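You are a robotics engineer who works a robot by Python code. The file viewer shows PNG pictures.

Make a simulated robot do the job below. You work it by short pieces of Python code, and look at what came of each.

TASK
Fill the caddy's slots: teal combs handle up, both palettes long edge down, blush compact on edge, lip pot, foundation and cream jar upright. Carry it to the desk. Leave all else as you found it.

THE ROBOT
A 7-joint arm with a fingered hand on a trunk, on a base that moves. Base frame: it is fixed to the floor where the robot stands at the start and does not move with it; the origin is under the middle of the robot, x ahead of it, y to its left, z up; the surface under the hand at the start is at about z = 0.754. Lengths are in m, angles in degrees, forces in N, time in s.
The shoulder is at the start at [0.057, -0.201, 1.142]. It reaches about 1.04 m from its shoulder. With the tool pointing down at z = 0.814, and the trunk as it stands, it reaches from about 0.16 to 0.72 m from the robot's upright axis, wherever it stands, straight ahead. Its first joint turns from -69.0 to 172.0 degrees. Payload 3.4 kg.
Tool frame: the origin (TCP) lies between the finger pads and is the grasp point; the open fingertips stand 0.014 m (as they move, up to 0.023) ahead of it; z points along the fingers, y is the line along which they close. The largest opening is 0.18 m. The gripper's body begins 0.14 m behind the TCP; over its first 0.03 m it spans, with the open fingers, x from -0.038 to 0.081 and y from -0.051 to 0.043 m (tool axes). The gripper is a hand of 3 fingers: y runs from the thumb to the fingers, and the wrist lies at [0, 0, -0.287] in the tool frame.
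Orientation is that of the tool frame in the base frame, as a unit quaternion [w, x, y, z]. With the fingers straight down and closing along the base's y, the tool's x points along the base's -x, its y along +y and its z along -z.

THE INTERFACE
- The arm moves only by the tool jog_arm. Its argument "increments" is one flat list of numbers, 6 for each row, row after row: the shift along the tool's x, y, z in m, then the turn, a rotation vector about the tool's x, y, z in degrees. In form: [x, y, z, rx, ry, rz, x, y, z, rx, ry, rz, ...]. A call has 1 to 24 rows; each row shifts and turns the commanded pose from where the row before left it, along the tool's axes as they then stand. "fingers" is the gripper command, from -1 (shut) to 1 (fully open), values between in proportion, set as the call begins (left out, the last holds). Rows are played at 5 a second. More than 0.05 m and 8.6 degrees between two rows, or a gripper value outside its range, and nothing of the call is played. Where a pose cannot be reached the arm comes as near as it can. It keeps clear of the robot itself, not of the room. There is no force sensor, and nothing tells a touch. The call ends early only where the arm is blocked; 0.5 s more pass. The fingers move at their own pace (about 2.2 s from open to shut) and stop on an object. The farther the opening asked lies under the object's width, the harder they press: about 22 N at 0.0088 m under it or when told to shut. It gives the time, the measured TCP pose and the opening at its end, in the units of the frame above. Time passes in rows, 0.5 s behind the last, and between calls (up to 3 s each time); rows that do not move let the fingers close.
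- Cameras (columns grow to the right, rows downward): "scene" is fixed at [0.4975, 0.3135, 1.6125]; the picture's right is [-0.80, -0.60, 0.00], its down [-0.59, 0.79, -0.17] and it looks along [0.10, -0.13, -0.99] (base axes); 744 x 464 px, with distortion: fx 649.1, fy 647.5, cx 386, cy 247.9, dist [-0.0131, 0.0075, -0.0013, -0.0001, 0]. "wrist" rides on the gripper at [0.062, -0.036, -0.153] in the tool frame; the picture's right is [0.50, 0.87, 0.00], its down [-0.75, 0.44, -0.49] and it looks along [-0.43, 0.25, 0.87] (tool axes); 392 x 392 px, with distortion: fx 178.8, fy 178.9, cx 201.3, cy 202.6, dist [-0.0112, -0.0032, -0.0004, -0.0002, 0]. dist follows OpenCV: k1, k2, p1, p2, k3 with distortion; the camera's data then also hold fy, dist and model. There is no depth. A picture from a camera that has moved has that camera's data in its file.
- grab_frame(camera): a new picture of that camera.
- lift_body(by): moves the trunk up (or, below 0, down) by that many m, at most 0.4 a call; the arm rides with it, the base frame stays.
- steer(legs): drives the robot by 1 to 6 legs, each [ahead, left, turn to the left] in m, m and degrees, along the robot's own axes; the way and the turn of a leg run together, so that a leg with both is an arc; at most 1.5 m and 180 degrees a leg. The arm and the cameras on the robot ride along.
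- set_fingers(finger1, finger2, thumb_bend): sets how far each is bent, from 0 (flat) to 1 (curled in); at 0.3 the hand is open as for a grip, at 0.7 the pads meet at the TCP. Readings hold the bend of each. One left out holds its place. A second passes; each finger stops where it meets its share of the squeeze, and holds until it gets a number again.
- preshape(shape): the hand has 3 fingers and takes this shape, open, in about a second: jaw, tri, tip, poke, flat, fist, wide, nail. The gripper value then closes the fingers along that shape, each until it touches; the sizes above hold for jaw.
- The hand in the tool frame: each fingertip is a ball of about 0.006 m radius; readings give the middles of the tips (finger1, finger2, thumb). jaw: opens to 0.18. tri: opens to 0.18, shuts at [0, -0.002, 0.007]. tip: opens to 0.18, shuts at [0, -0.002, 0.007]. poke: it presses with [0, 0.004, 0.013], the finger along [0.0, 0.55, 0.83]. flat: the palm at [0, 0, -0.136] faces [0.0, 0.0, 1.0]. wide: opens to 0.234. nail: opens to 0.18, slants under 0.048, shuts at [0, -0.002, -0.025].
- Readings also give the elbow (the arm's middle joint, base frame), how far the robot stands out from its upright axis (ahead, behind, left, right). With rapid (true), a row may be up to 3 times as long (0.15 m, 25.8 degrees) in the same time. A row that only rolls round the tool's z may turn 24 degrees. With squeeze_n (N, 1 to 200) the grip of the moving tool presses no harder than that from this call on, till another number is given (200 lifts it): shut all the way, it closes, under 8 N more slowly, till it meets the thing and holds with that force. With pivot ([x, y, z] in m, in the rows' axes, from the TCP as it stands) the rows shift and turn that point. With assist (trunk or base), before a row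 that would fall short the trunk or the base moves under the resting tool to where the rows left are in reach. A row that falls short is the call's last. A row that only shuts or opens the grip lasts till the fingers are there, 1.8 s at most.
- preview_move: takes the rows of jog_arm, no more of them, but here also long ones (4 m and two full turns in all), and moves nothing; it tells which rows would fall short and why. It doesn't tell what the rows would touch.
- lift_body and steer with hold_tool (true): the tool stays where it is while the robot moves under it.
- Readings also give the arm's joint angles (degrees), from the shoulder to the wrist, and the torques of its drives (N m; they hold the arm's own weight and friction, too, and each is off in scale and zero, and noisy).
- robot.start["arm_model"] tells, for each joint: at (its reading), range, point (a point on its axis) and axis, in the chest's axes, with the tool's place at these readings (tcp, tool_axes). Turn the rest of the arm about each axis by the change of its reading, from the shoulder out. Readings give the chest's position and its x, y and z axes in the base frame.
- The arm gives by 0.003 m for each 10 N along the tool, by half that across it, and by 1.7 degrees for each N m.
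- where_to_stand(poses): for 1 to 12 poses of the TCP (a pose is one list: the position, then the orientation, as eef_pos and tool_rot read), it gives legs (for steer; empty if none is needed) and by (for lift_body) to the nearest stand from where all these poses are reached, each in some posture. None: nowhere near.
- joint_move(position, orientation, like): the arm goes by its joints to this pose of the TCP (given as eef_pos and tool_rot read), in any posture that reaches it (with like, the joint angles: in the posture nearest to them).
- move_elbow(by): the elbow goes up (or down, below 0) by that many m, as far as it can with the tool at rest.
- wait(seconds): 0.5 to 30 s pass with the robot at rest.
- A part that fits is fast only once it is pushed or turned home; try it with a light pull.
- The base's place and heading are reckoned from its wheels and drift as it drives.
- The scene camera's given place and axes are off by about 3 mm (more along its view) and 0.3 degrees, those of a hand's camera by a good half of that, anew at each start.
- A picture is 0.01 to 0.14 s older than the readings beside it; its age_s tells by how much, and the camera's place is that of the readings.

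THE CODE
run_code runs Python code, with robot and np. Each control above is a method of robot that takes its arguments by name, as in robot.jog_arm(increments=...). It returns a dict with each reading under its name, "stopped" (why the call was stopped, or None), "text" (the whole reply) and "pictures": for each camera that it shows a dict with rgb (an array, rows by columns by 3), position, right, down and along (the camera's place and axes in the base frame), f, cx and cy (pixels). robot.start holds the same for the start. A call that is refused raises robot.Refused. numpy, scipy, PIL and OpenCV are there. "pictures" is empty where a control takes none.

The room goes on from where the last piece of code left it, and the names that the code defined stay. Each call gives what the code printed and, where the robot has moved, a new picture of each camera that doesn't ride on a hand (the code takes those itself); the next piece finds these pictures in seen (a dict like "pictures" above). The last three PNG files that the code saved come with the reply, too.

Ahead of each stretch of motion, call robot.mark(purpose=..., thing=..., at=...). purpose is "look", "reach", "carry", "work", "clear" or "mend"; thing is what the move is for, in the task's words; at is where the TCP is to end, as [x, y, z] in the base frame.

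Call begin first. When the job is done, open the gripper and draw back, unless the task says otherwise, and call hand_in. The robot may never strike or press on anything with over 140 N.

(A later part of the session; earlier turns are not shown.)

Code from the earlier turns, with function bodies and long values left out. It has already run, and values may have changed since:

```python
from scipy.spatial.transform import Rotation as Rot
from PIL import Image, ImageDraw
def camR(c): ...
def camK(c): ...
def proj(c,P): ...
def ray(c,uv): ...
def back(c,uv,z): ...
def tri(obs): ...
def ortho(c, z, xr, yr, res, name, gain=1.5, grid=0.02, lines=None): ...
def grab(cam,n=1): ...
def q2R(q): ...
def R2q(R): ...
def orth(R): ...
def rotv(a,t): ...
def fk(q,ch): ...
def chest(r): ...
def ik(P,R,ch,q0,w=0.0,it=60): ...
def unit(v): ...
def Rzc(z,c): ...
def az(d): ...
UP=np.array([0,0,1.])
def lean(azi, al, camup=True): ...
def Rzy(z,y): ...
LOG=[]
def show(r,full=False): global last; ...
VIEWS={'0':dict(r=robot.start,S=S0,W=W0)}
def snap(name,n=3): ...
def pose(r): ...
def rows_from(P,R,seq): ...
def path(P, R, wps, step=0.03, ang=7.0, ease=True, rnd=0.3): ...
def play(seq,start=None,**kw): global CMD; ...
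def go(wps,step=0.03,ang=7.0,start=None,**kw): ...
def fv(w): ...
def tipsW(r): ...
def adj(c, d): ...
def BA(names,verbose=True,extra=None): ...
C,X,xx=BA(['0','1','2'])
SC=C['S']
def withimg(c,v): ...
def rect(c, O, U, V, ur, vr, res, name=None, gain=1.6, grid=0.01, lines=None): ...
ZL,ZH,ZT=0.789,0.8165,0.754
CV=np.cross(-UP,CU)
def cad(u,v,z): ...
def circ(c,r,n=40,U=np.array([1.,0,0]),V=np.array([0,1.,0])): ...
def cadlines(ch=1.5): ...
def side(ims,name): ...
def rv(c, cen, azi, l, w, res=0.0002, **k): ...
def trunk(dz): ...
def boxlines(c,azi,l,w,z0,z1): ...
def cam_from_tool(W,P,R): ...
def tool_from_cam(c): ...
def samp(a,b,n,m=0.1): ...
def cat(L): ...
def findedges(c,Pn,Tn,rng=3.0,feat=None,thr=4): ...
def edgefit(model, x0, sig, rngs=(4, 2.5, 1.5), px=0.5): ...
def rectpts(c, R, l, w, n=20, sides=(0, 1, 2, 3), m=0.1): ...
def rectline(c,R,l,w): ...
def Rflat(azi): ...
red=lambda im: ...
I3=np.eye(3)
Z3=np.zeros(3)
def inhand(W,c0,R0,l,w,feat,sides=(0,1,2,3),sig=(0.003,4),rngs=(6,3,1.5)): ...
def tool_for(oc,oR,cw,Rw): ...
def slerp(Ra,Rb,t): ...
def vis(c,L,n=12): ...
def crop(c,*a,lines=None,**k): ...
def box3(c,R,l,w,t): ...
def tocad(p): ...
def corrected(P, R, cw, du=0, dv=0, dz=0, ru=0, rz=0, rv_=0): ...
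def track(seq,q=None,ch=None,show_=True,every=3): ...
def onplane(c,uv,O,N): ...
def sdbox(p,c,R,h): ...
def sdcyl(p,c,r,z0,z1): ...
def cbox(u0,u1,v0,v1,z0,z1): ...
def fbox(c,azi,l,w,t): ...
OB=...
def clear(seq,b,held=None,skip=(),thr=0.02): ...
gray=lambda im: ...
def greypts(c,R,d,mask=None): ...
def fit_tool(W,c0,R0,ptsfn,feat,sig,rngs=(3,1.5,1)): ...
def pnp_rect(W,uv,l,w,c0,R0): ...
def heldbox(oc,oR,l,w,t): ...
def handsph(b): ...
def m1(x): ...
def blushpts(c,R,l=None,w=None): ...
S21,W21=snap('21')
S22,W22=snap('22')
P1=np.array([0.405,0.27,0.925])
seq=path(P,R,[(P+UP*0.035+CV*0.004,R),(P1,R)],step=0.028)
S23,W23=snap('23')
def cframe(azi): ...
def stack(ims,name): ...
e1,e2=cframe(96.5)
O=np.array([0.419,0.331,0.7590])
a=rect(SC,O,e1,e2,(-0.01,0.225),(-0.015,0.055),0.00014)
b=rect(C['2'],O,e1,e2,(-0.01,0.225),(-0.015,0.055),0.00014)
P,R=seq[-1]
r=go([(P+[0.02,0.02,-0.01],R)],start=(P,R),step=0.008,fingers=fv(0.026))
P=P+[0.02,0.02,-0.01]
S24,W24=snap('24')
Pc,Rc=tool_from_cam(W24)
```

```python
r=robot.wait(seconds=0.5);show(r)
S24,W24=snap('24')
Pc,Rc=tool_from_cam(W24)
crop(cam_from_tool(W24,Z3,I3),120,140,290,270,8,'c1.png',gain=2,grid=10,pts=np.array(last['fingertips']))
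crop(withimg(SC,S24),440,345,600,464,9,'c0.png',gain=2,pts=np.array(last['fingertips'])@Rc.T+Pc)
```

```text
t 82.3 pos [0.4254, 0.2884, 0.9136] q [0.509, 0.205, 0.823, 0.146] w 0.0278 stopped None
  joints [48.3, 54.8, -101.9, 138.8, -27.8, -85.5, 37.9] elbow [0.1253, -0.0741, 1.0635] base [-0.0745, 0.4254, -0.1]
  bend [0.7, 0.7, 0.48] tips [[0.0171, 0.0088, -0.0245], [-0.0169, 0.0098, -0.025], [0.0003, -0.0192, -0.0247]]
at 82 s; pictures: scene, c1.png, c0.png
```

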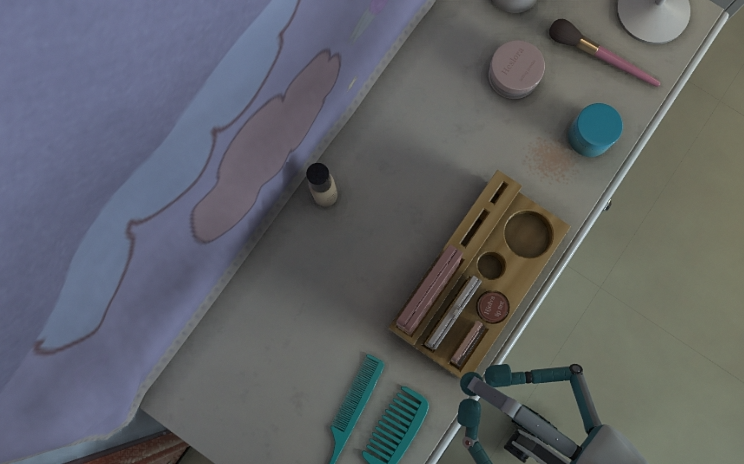

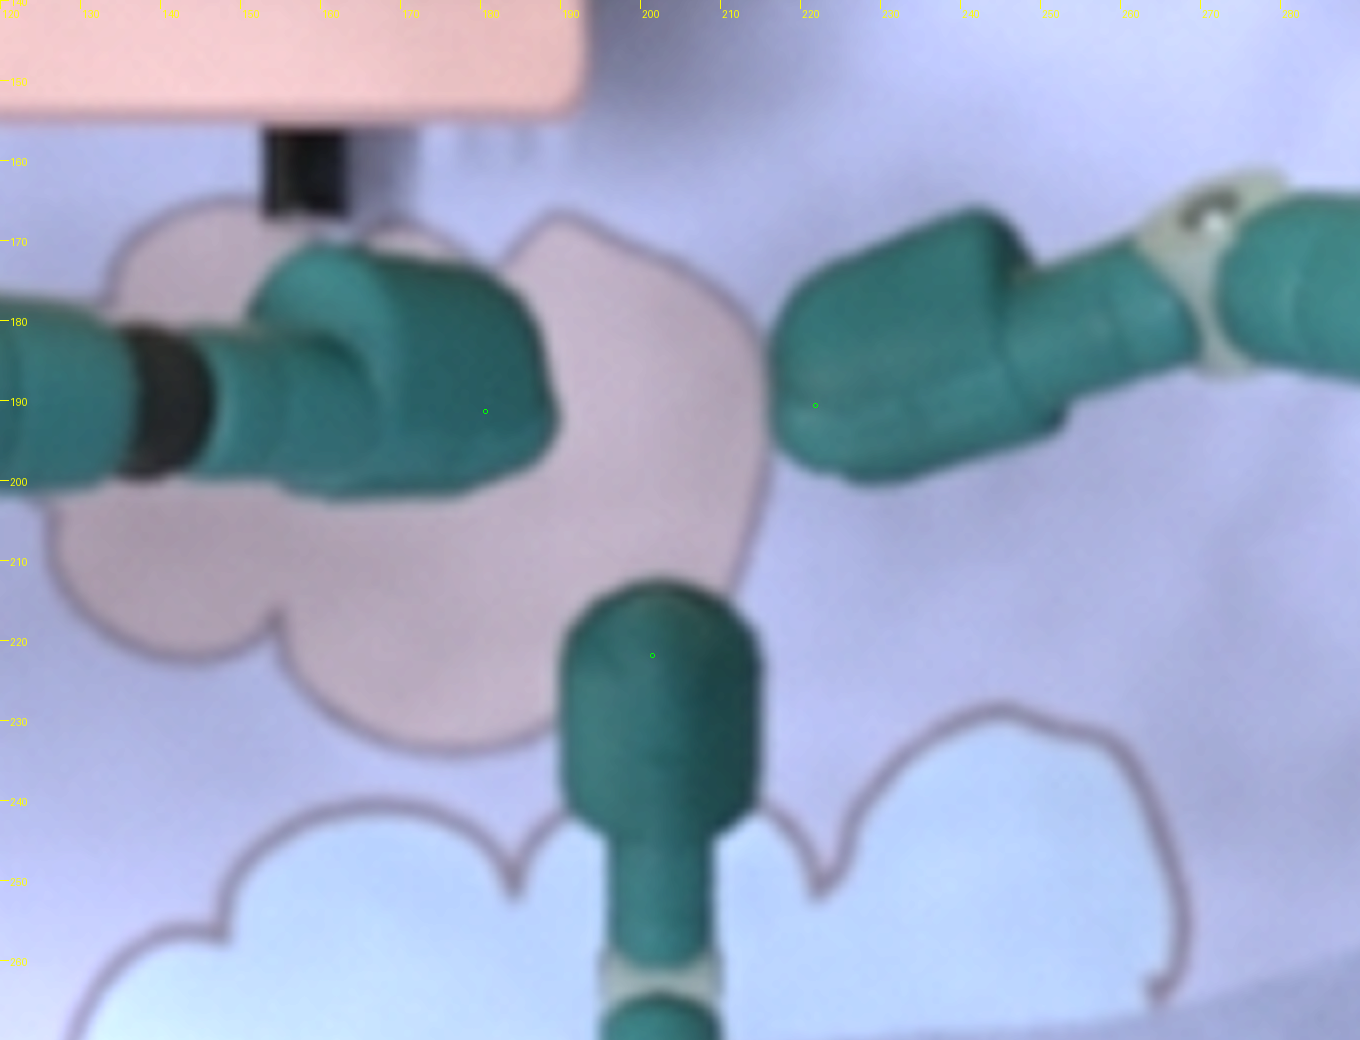

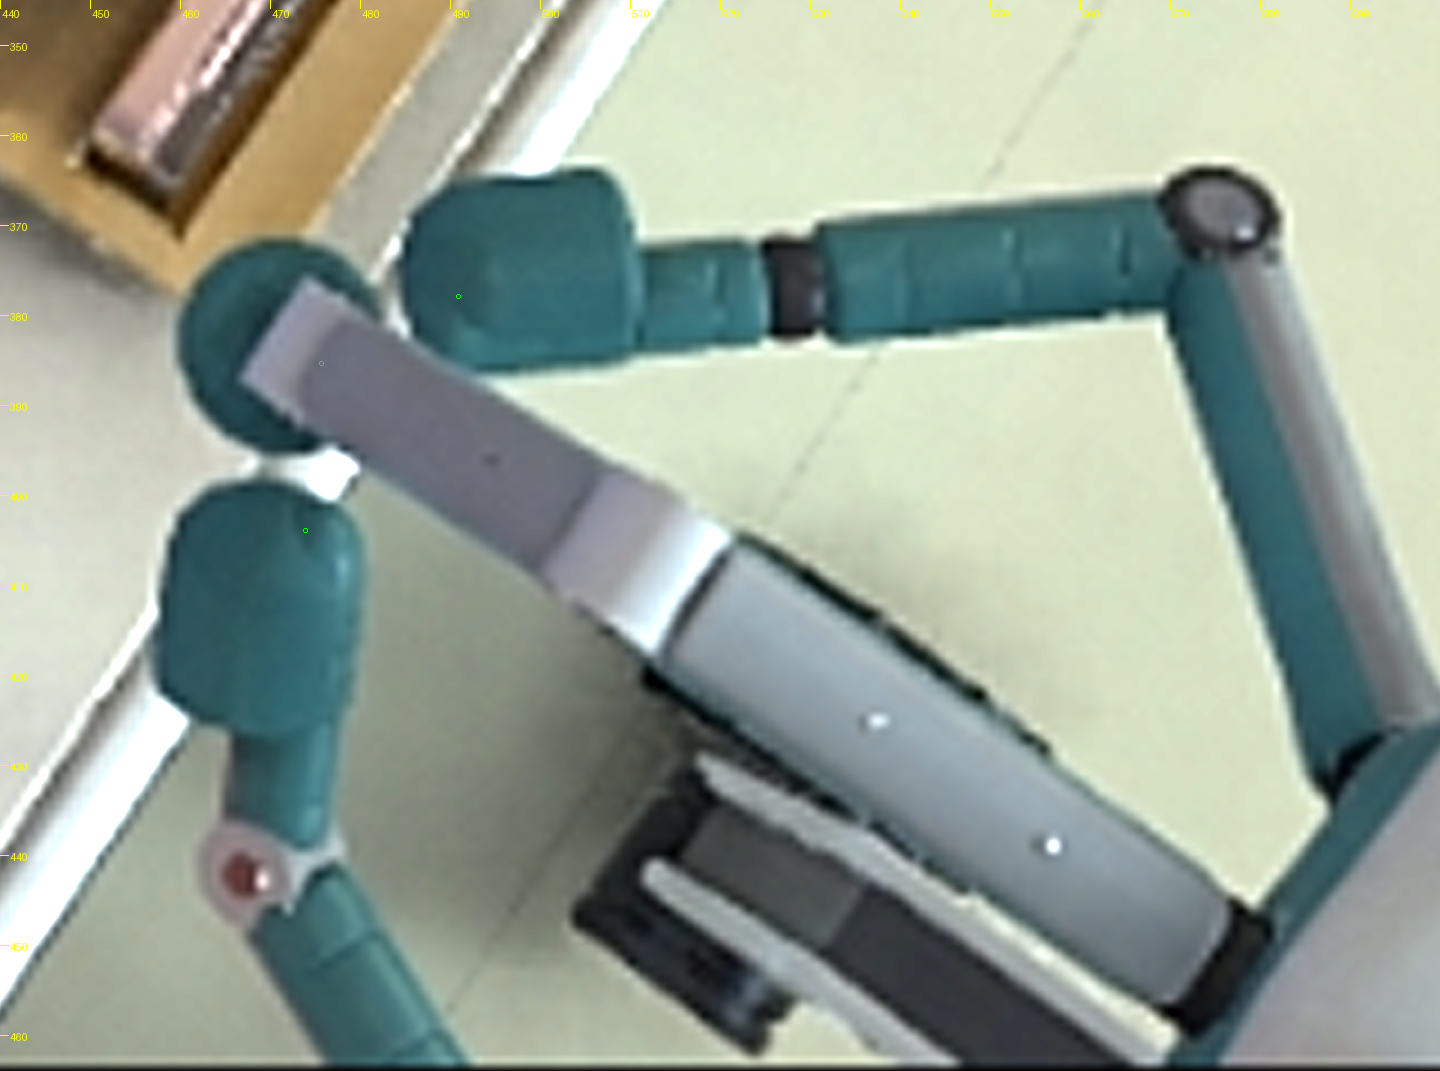

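```python
def mkcomb(O,azi,polys,cen_t,dazi):
    # model in a frame: origin at the middle of the head's end (top face), axes: s (to the handle), t (to the teeth), n (up)
    e1,e2=cframe(azi);f1,f2=cframe(azi+dazi);O2=O+f2*cen_t/1000
    Rm=np.c_[f2,f1,UP]  # columns: right (teeth), long (handle), normal
    L=[np.array([(O+e1*s/1000+e2*t/1000-O2)@Rm for s,t in p]) for p in polys]
    return dict(c=O2,R=Rm,L=L)
TAIL=mkcomb(np.array([0.4965,0.3265,0.7572]),98.3,[
 [(0,26),(0,4),(2,1),(5,-0.3),(20,-0.9),(40,-1.7),(60,-2.3),(80,-2.8),(100,-3.1),(120,-3.3),(140,-3.4),(170,-3.4),(200,-3.2),(212,-2.5)],
 [(212,-0.3),(200,0.2),(180,1.0),(160,2.1),(140,3.7),(130,5.0),(120,8.5),(115,12.5),(110,17.5),(106,23)],
 [(4,27),(4,8.7),(102.5,5.8),(102.5,23)]],13.6,1.7)
WIDE=mkcomb(np.array([0.419,0.331,0.7590]),96.5,[
 [(3,44),(-1,38),(-1,12),(3,4),(8,0.7),(15,-1),(30,-1.9),(45,-2),(60,-1.5),(80,0.3),(100,2.8),(110,3.6),(120,3.8),(130,3.4),(150,1.6),(170,-0.9),(190,-3.6),(198,-2.7),(206,1.5),(211,9),(212,14),(209,23),(203,28),(195,30),(185,28.8),(170,24.3),(150,20.2),(130,18),(120,17.8),(113,19.5),(109,24),(105,34),(102,43),(98,46)],
 [(6,40),(6.3,12),(46,10.2),(94.5,11.8),(95,43)]],22.85,-0.2)
teal=lambda im:(im[...,1]+im[...,2]-2*im[...,0])
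def combpts(M,c,R,srange=(-1,1),ds=0.003):
    out=[]
    for L in M['L']:
        for a,b in zip(L[:-1],L[1:]):
            n=max(1,int(np.linalg.norm(b-a)/ds));t=(np.arange(n)+0.5)/n
            out.append((a+(b-a)*t[:,None],np.tile(unit(b-a),(n,1))))
    p,t=cat(out);k=(p[:,1]>=srange[0])&(p[:,1]<=srange[1])
    return p[k]@R.T+c,t[k]@R.T
def comblines(M,c,R): return [L@R.T+c for L in M['L']]
# grasp: thumb on the teeth side at s=133 mm, two fingers on the spine
e1,e2=cframe(98.3)
mid=np.array([0.4965,0.3265,0])+e1*0.132+e2*0.0007
Rg=Rzy(-UP,-e2);Pg=mid-e2*0.0033+UP*0.7355;print(Pg)
robot.mark(purpose='reach',thing='teal tail comb',at=[float(x) for x in Pg])
wps=[(np.array([0.455,0.39,0.88]),slerp(R,Rg,0.6)),(Pg+0.06*UP,Rg),(Pg+0.03*UP,Rg)]
seq=path(P,R,wps,step=0.03,ang=7.5);print(len(seq));clear(seq,[0.6,0.6,0.6],skip=('table',))
pv=robot.preview_move(increments=rows_from(P,R,seq[:24]))['text'];print(pv)
assert 'every row' in pv and len(seq)<=24
r=play(seq,start=(P,R),fingers=fv(0.030))
S25,W25=snap('25')
crop(W25,0,0,392,392,3.5,'c1.png',gain=1.6,grid=20,lines=comblines(TAIL,TAIL['c'],TAIL['R'])+comblines(WIDE,WIDE['c'],WIDE['R']),pts=tipsW(last))
```

```text
[0.4749 0.4567 0.7355]
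20
clear: {}
every row is in reach
fingertips at the last pose, as now bent (base frame): [[0.469, 0.437, 0.79], [0.464, 0.471, 0.79], [0.495, 0.458, 0.79]]
t 86.8 pos [0.4752, 0.4563, 0.7649] q [0.0, 0.756, -0.654, 0.001] w 0.0307 stopped None
  joints [92.9, 12.6, -120.2, 95.3, 87.5, -60.2, -105.3] elbow [0.3334, 0.1649, 1.2328] base [-0.0745, 0.4254, -0.1]
  bend [0.69, 0.69, 0.48] tips [[0.0191, 0.0115, -0.0253], [-0.0178, 0.0106, -0.025], [0.0003, -0.021, -0.0248]]
  err mm [ 0.3 -0.4 -0.6] deg [-0.07 -0.09 -0.02] rows 20
at 87 s; pictures: scene, c1.png
```

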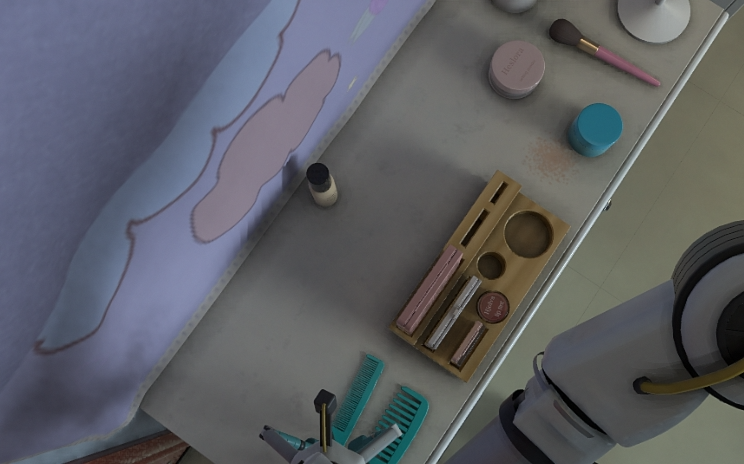

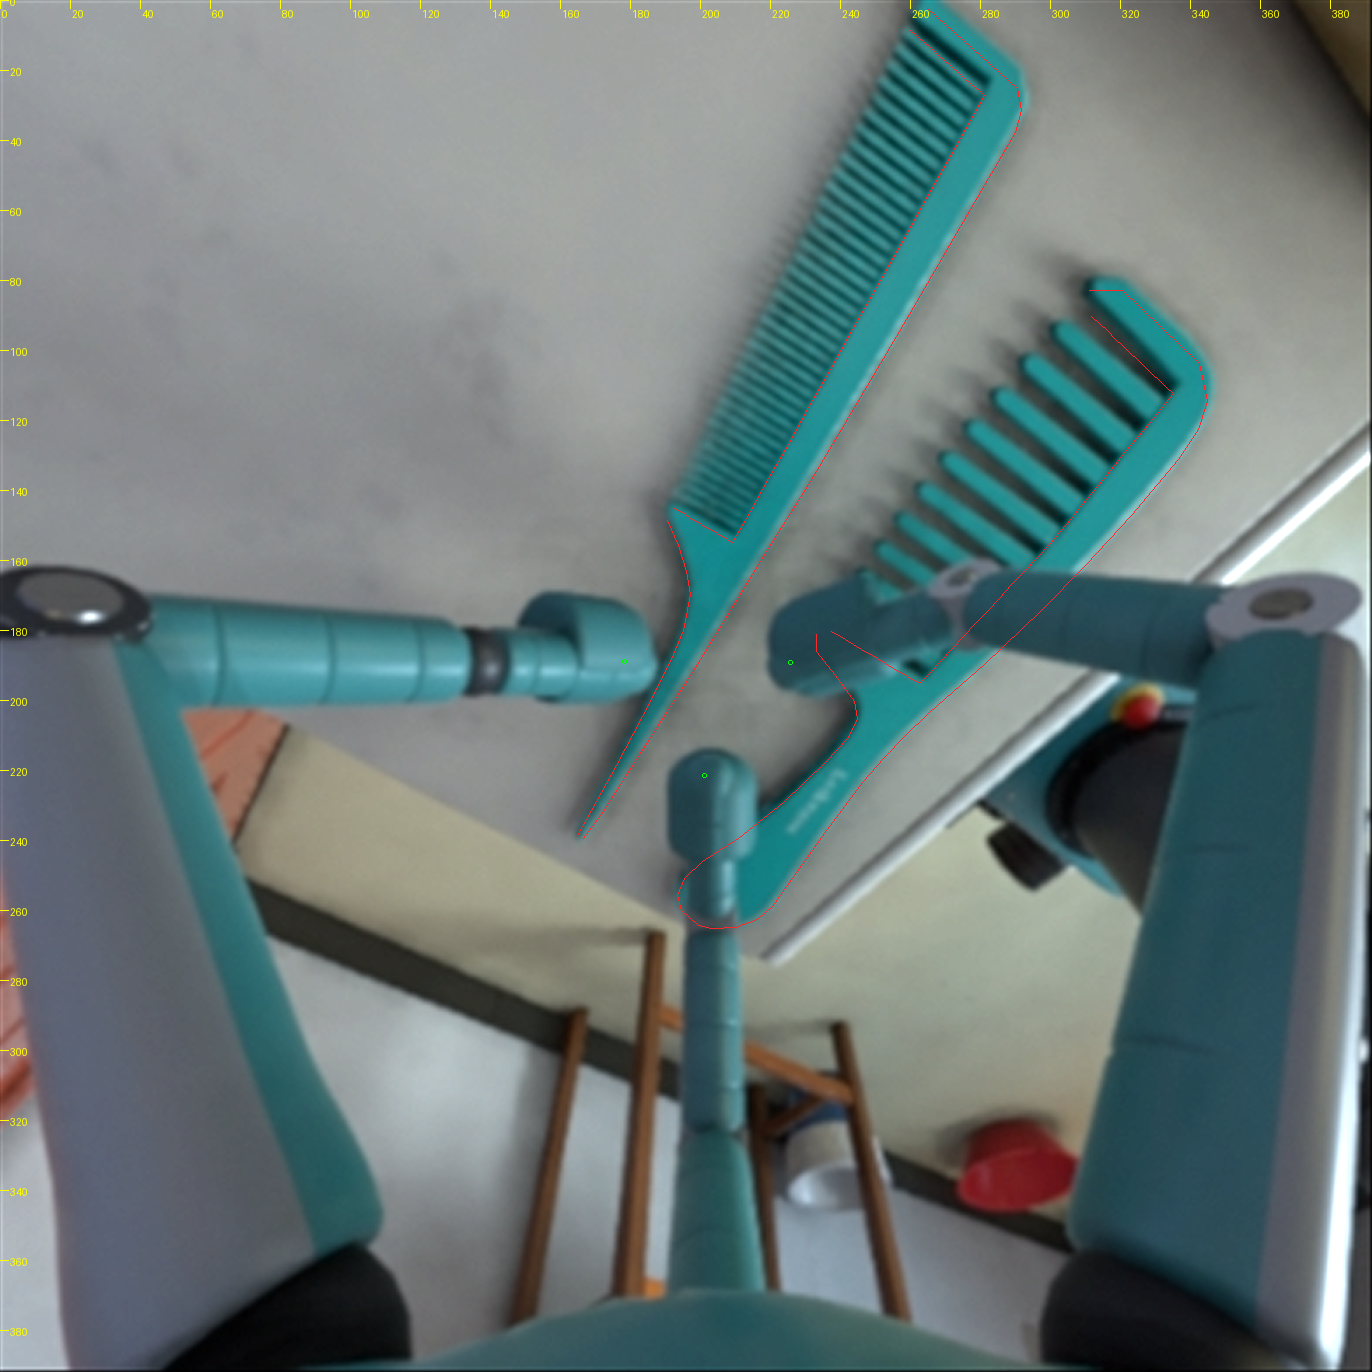

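```python
def fit_world(W,P0,R0,pts,feat,sig=(0.002,0.4),rngs=(4,2,1)):
    f=lambda x:(P0+x[:3],Rot.from_rotvec(np.radians(x[3:])).as_matrix()@R0)
    x=edgefit(lambda x:[(cam_from_tool(W,*f(x)),*pts,feat)],np.zeros(6),[sig[0]]*3+[sig[1]]*3,rngs)
    print(' tool shift mm',(x[:3]*1000).round(1),'rot',x[3:].round(2));return f(x)
Pn,Rn=seq[-1]
pts=cat([combpts(TAIL,TAIL['c'],TAIL['R']),combpts(WIDE,WIDE['c'],WIDE['R'],(-1,0.065)),combpts(WIDE,WIDE['c'],WIDE['R'],(0.11,0.15))])
Pt,Rt=fit_world(W25,Pn,Rn,pts,teal)
print(Pt)
crop(cam_from_tool(W25,Pt,Rt),140,0,360,260,5,'c1.png',gain=1.6,lines=comblines(TAIL,TAIL['c'],TAIL['R'])+comblines(WIDE,WIDE['c'],WIDE['R']),pts=np.array(last['fingertips'])@Rg.T+Pg)
```

```text
fit: n 214 median px 0.29
 tool shift mm [-1.5  1.3  0.9] rot [0.23 0.78 0.31]
[0.4734 0.458  0.7664]
at 87 s; pictures: c1.png
```

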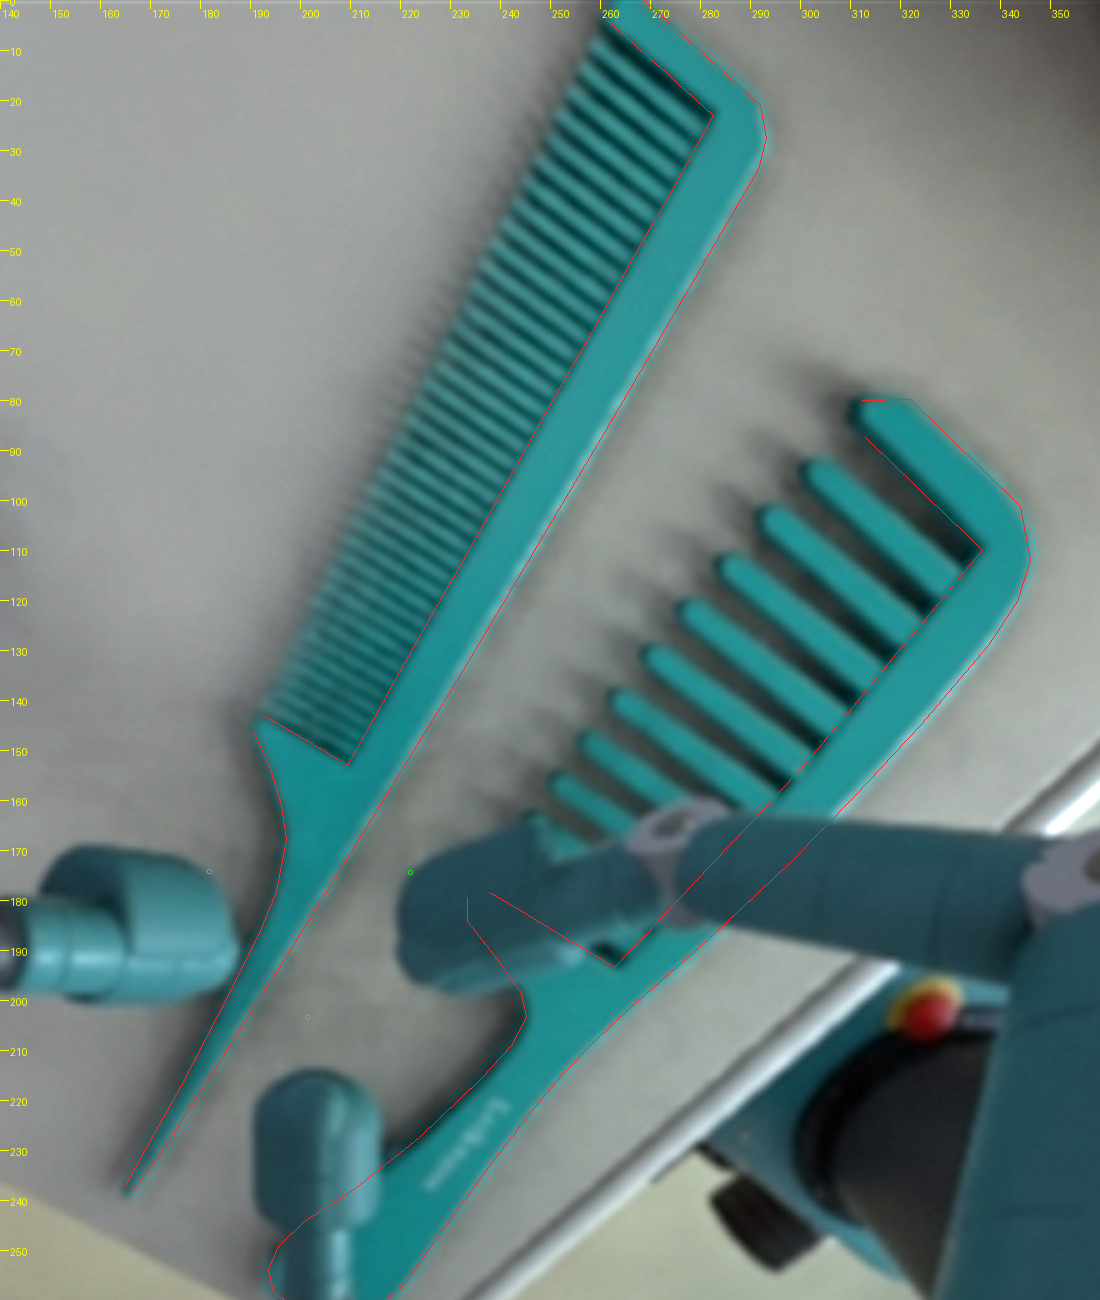

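```python
Pt=np.array([0.4740,0.4575,0.7655])
Pa=Pg+0.004*UP
r=go([(Pa,Rg)],start=(Pt,Rg),step=0.009,squeeze_n=6)
S26,W26=snap('26')
crop(W26,140,110,300,260,8,'c1.png',gain=1.8)
print(last['joint torques'],LOG[-2]['joint torques'])
```

```text
t 88.0 pos [0.4779, 0.4555, 0.7395] q [-0.001, 0.756, -0.654, 0.001] w 0.0307 stopped None
  joints [90.2, 11.9, -121.0, 92.8, 85.7, -58.9, -105.8] elbow [0.3345, 0.1704, 1.2106] base [-0.0745, 0.4254, -0.1]
  bend [0.69, 0.69, 0.48] tips [[0.0191, 0.0115, -0.0253], [-0.0178, 0.0106, -0.025], [0.0003, -0.021, -0.0248]]
  err mm [ 3.  -1.2  0. ] deg [ 0.01 -0.16 -0.02] rows 4
[27.37, -1.36, 10.86, -1.77, -0.65, 0.18, 0.03] [27.14, -1.26, 10.79, -1.34, -0.65, 0.22, 0.04]
at 88 s; pictures: scene, c1.png
```

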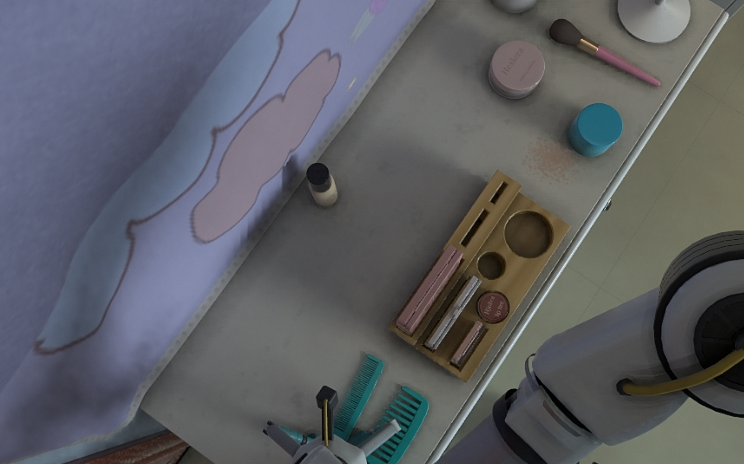

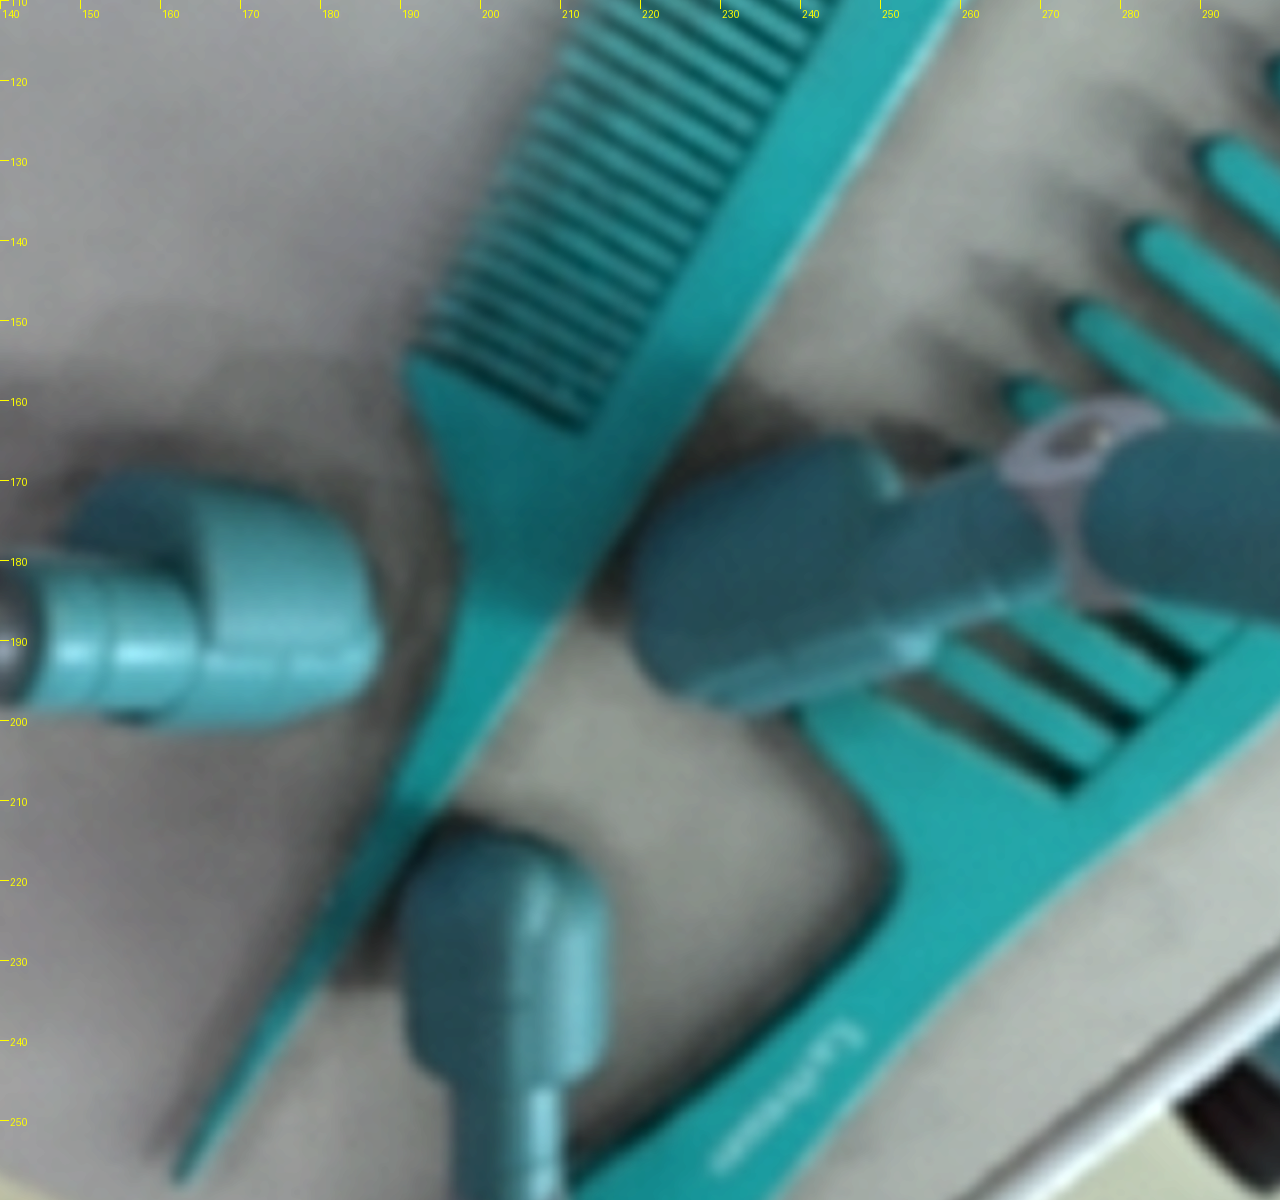

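```python
Pb=Pa-0.0055*UP
r=play([(Pa-0.003*UP,Rg),(Pb,Rg)],start=(Pa,Rg))
print(last['joint torques'])
S27,W27=snap('27')
Pt,Rt=fit_world(W27,Pb,Rg,cat([combpts(TAIL,TAIL['c'],TAIL['R'],(0,0.11)),combpts(TAIL,TAIL['c'],TAIL['R'],(0.16,1)),combpts(WIDE,WIDE['c'],WIDE['R'],(-1,0.065)),combpts(WIDE,WIDE['c'],WIDE['R'],(0.11,0.15))]),teal)
crop(W27,140,110,300,260,8,'c1.png',gain=1.8)
```

```text
t 89.0 pos [0.4774, 0.4547, 0.7359] q [-0.002, 0.757, -0.654, 0.002] w 0.0307 stopped None
  joints [90.8, 11.6, -122.0, 92.8, 86.0, -57.9, -105.7] elbow [0.3366, 0.1727, 1.2117] base [-0.0745, 0.4254, -0.1]
  bend [0.69, 0.69, 0.48] tips [[0.0191, 0.0115, -0.0253], [-0.0178, 0.0106, -0.025], [-0.0001, -0.0215, -0.0263]]
  err mm [ 2.5 -2.   1.9] deg [ 0.02 -0.32  0.05] rows 2
[25.18, -0.56, 7.72, -2.04, -0.41, -0.05, 0.01]
fit: n 167 median px 0.4
 tool shift mm [ 1.1 -0.3  1.9] rot [0.09 0.37 0.45]
at 89 s; pictures: scene, c1.png
```

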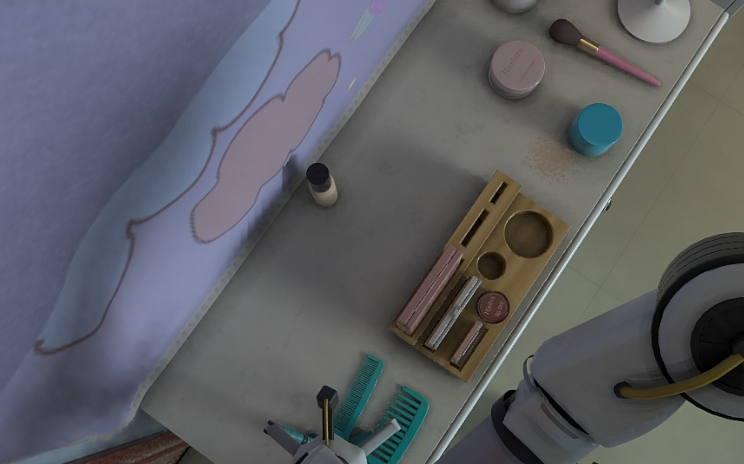

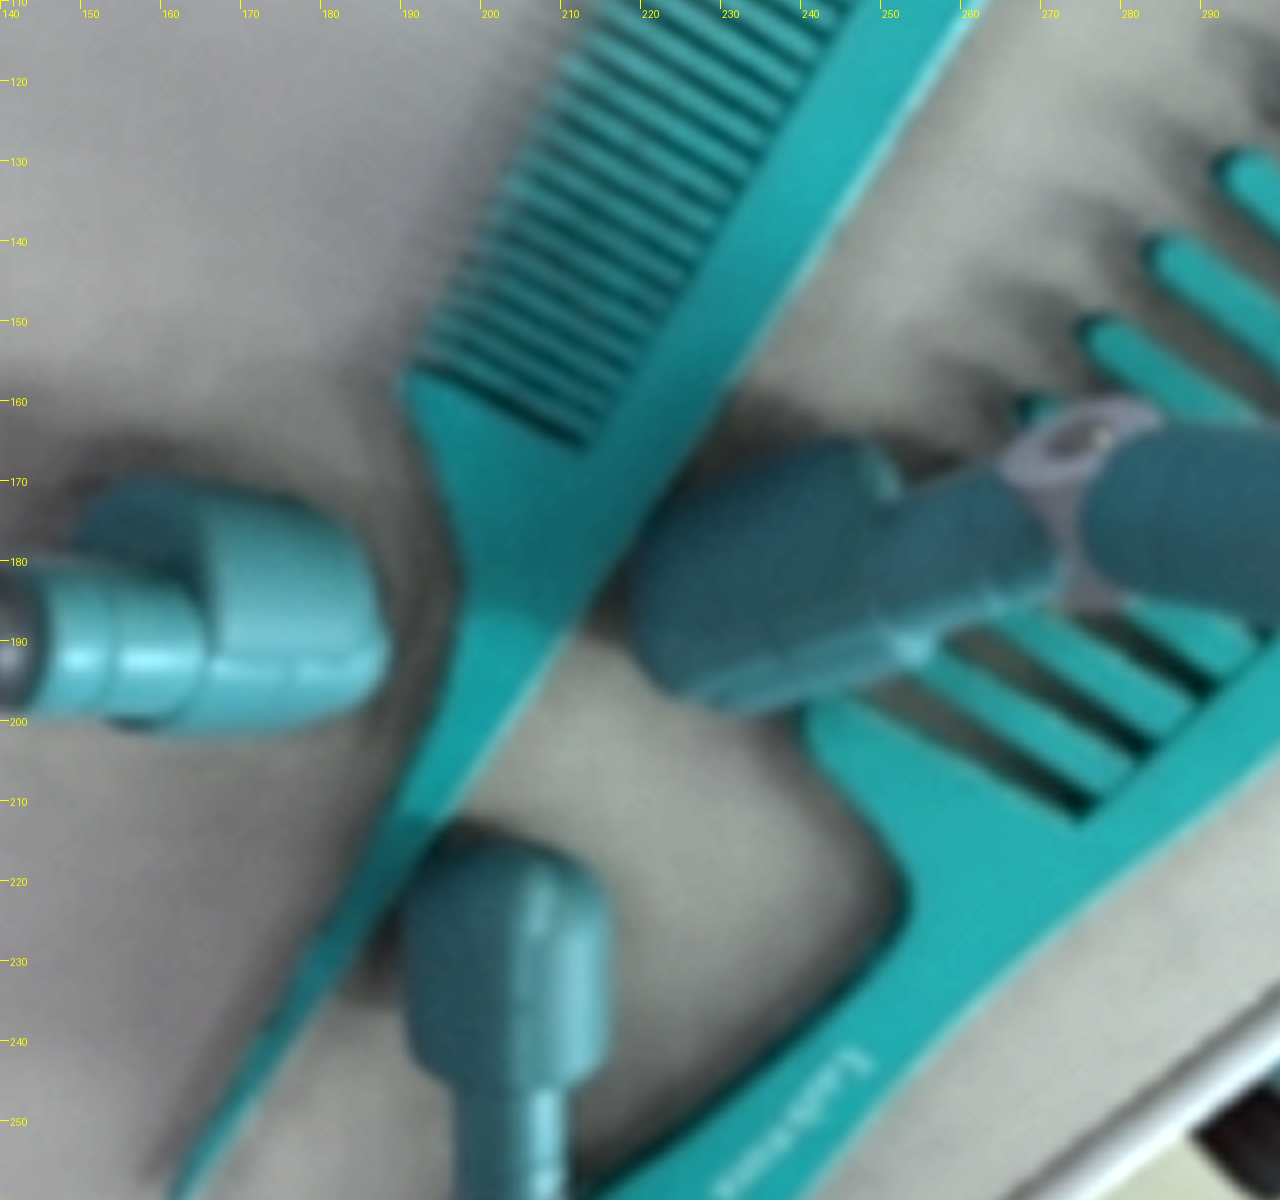

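```python
r=play([(Pb,Rg)],start=(Pb,Rg),fingers=-1,squeeze_n=6)
S28,W28=snap('28')
Pp=cad(205,17.5,0.9)
robot.mark(purpose='carry',thing='teal tail comb',at=[float(x) for x in Pp])
r=play([(Pb+d*UP,Rg) for d in(0.004,0.011,0.019,0.027)],start=(Pb,Rg))
S29,W29=snap('29')
side([crop(W28,140,0,330,280,4.5,None,gain=1.8),crop(W29,140,0,330,280,4.5,None,gain=1.8)],'c1.png')
```

```text
t 89.9 pos [0.4796, 0.4545, 0.7355] q [-0.002, 0.756, -0.654, 0.003] w 0.0124 stopped None
  joints [90.8, 11.6, -122.0, 92.7, 86.0, -58.0, -105.7] elbow [0.3366, 0.1727, 1.2117] base [-0.0746, 0.4254, -0.1]
  bend [0.72, 0.72, 0.48] tips [[0.0107, 0.0067, -0.0237], [-0.0098, 0.0061, -0.0254], [0.0, -0.0107, -0.0248]]
  err mm [ 4.7 -2.2  1.5] deg [-0.05 -0.41 -0.02] rows 1
t 91.3 pos [0.4775, 0.4546, 0.7599] q [-0.001, 0.757, -0.654, 0.002] w 0.0015 stopped None
  joints [92.9, 12.8, -120.4, 95.1, 87.4, -59.9, -105.5] elbow [0.337, 0.1628, 1.23] base [-0.0745, 0.4254, -0.1]
  bend [0.75, 0.74, 0.48] tips [[0.0045, 0.0022, -0.0251], [-0.0066, 0.0033, -0.0247], [0.0001, -0.008, -0.025]]
  err mm [ 2.6 -2.1 -1.1] deg [-0.06 -0.25  0.05] rows 4
at 91 s; pictures: scene, c1.png
```

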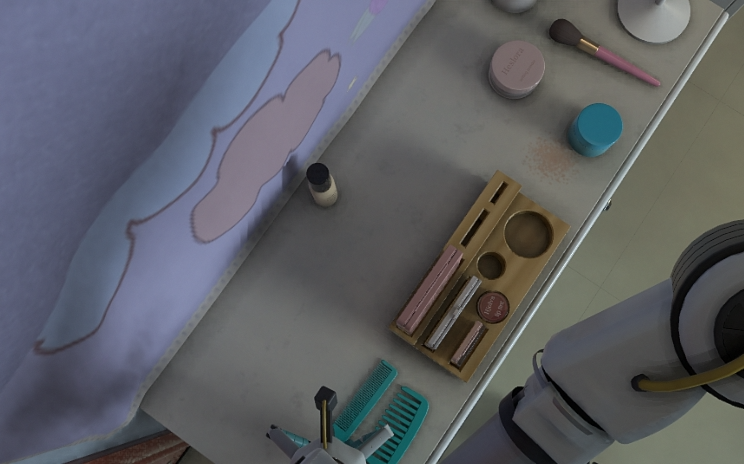

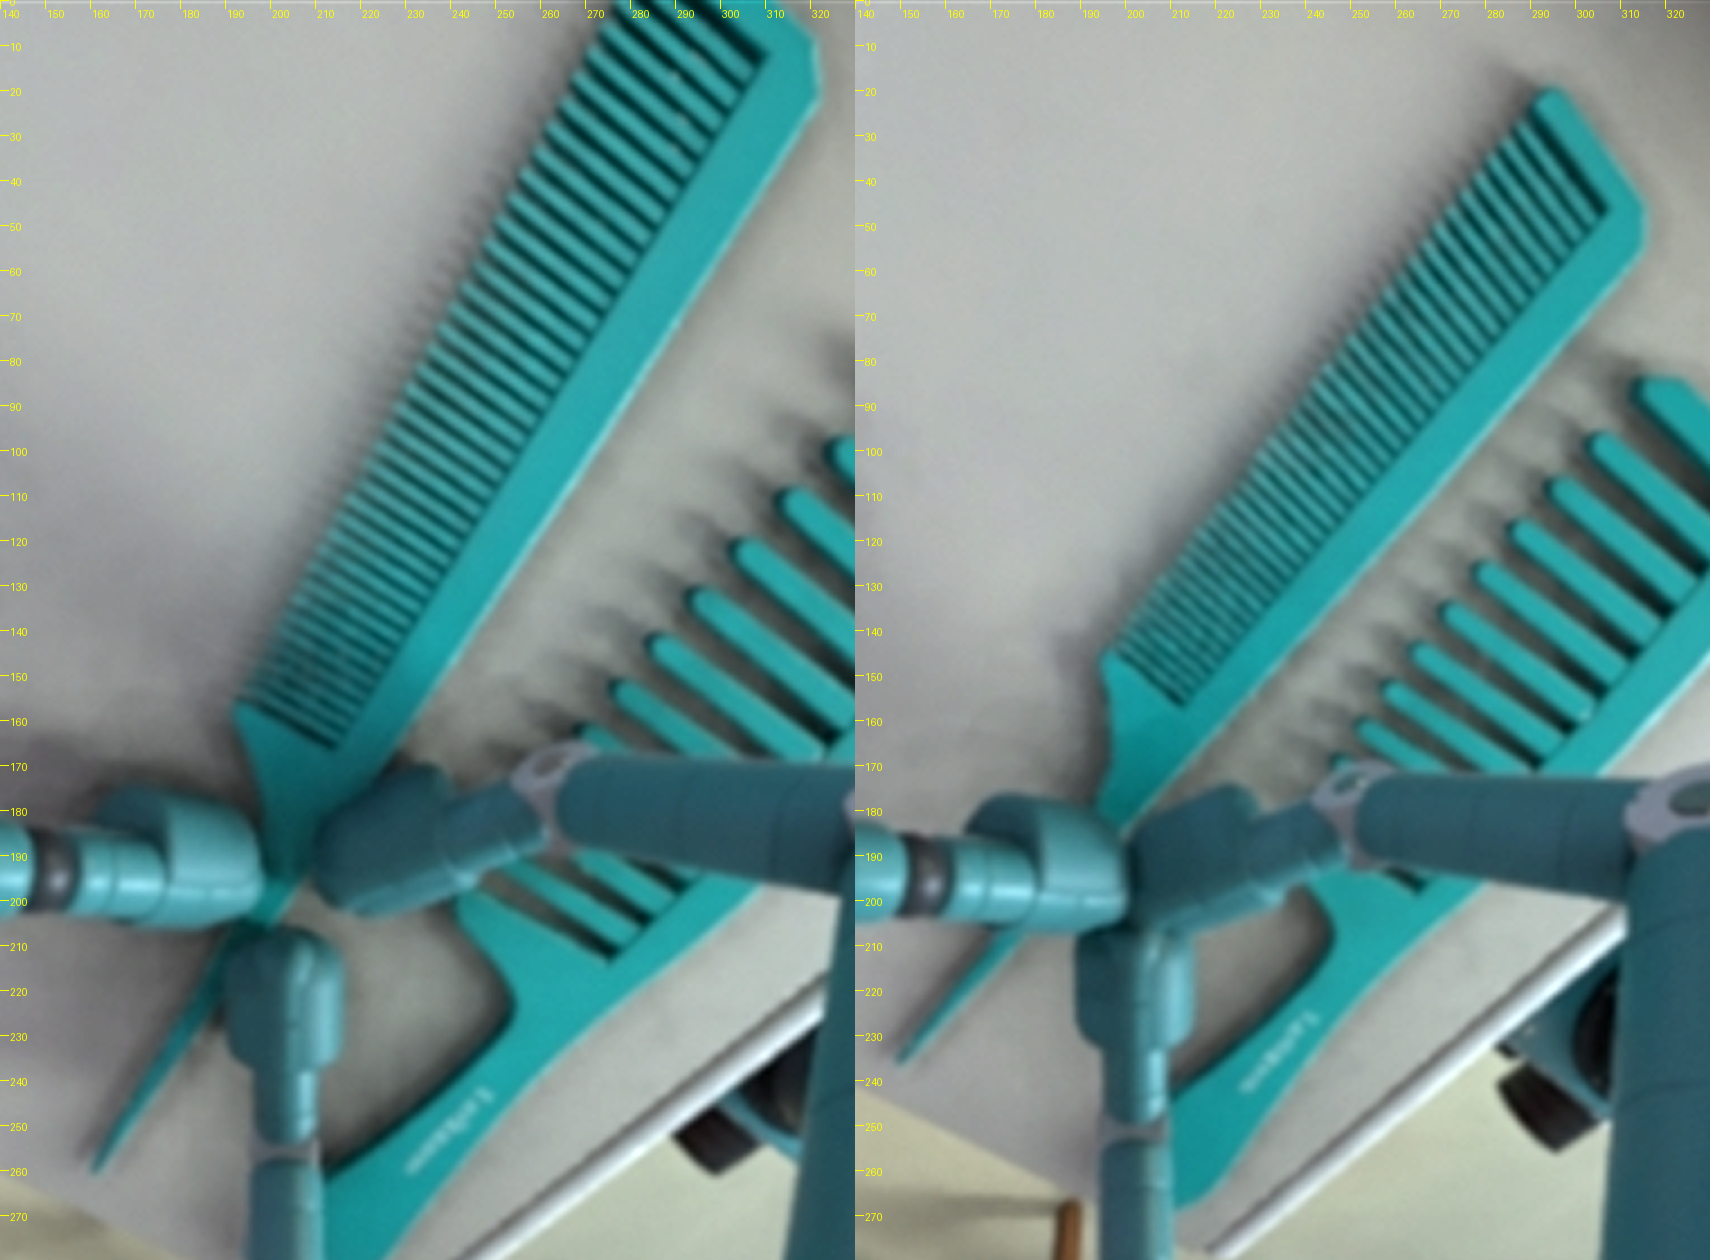

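```python
wpts=cat([combpts(WIDE,WIDE['c'],WIDE['R'],(-1,0.06)),combpts(WIDE,WIDE['c'],WIDE['R'],(0.095,0.15))])
def fit_comb(c,M,c0,R0,ranges,sig,rngs=(4,2,1),extra=()):
    f=lambda x:(c0+x[:3],Rot.from_rotvec(np.radians(x[3:])).as_matrix()@R0)
    x=edgefit(lambda x:[(c,*cat([combpts(M,*f(x),rg) for rg in ranges]),teal)]+[(c2,*cat([combpts(M,*f(x),rg) for rg in r2]),teal) for c2,r2 in extra],np.zeros(6),sig,rngs)
    print(' comb shift mm',(x[:3]*1000).round(1),'rot',x[3:].round(2));return f(x)
for W in (W27,W28):
    Pt,Rt=fit_world(W,Pb+[0.001,0,0.002],Rg,wpts,teal)
    cc,cR=fit_comb(cam_from_tool(W,Pt,Rt),TAIL,TAIL['c'],TAIL['R'],[(0,0.112),(0.16,1)],[.002,.002,.002,2,5,2])
    print((np.array(VIEWS['28']['r']['fingertips'])@Rt.T+Pt-cc)@cR)
side([crop(W27,170,160,240,230,12,None,gain=2.2),crop(W28,170,160,240,230,12,None,gain=2.2)],'c1.png')
side([crop(W21,250,55,340,125,9,None,gain=1.5),crop(W22,250,90,340,160,9,None,gain=1.5)],'c2.png')
crop(W23,225,5,392,95,10,'c0.png',gain=1.5)
```

```text
fit: n 73 median px 0.17
 tool shift mm [-1.4 -0.1 -3.5] rot [-0.27  3.13  0.67]
fit: n 107 median px 0.18
 comb shift mm [-0.5 -0.2 -2.9] rot [ 2.65 -9.93 -0.17]
[[-0.0176  0.1214  0.0035]
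 [-0.0164  0.1419  0.0047]
 [-0.0003  0.1318  0.0004]]
fit: n 76 median px 0.18
 tool shift mm [-0.1 -0.4 -3.2] rot [-0.41  3.17  0.71]
fit: n 107 median px 0.17
 comb shift mm [-2.  -0.9 -3.7] rot [ 2.14 -8.43 -1.06]
[[-0.0166  0.1211  0.0043]
 [-0.0157  0.1416  0.0057]
 [ 0.0006  0.1318  0.0017]]
at 91 s; pictures: c1.png, c2.png, c0.png
```

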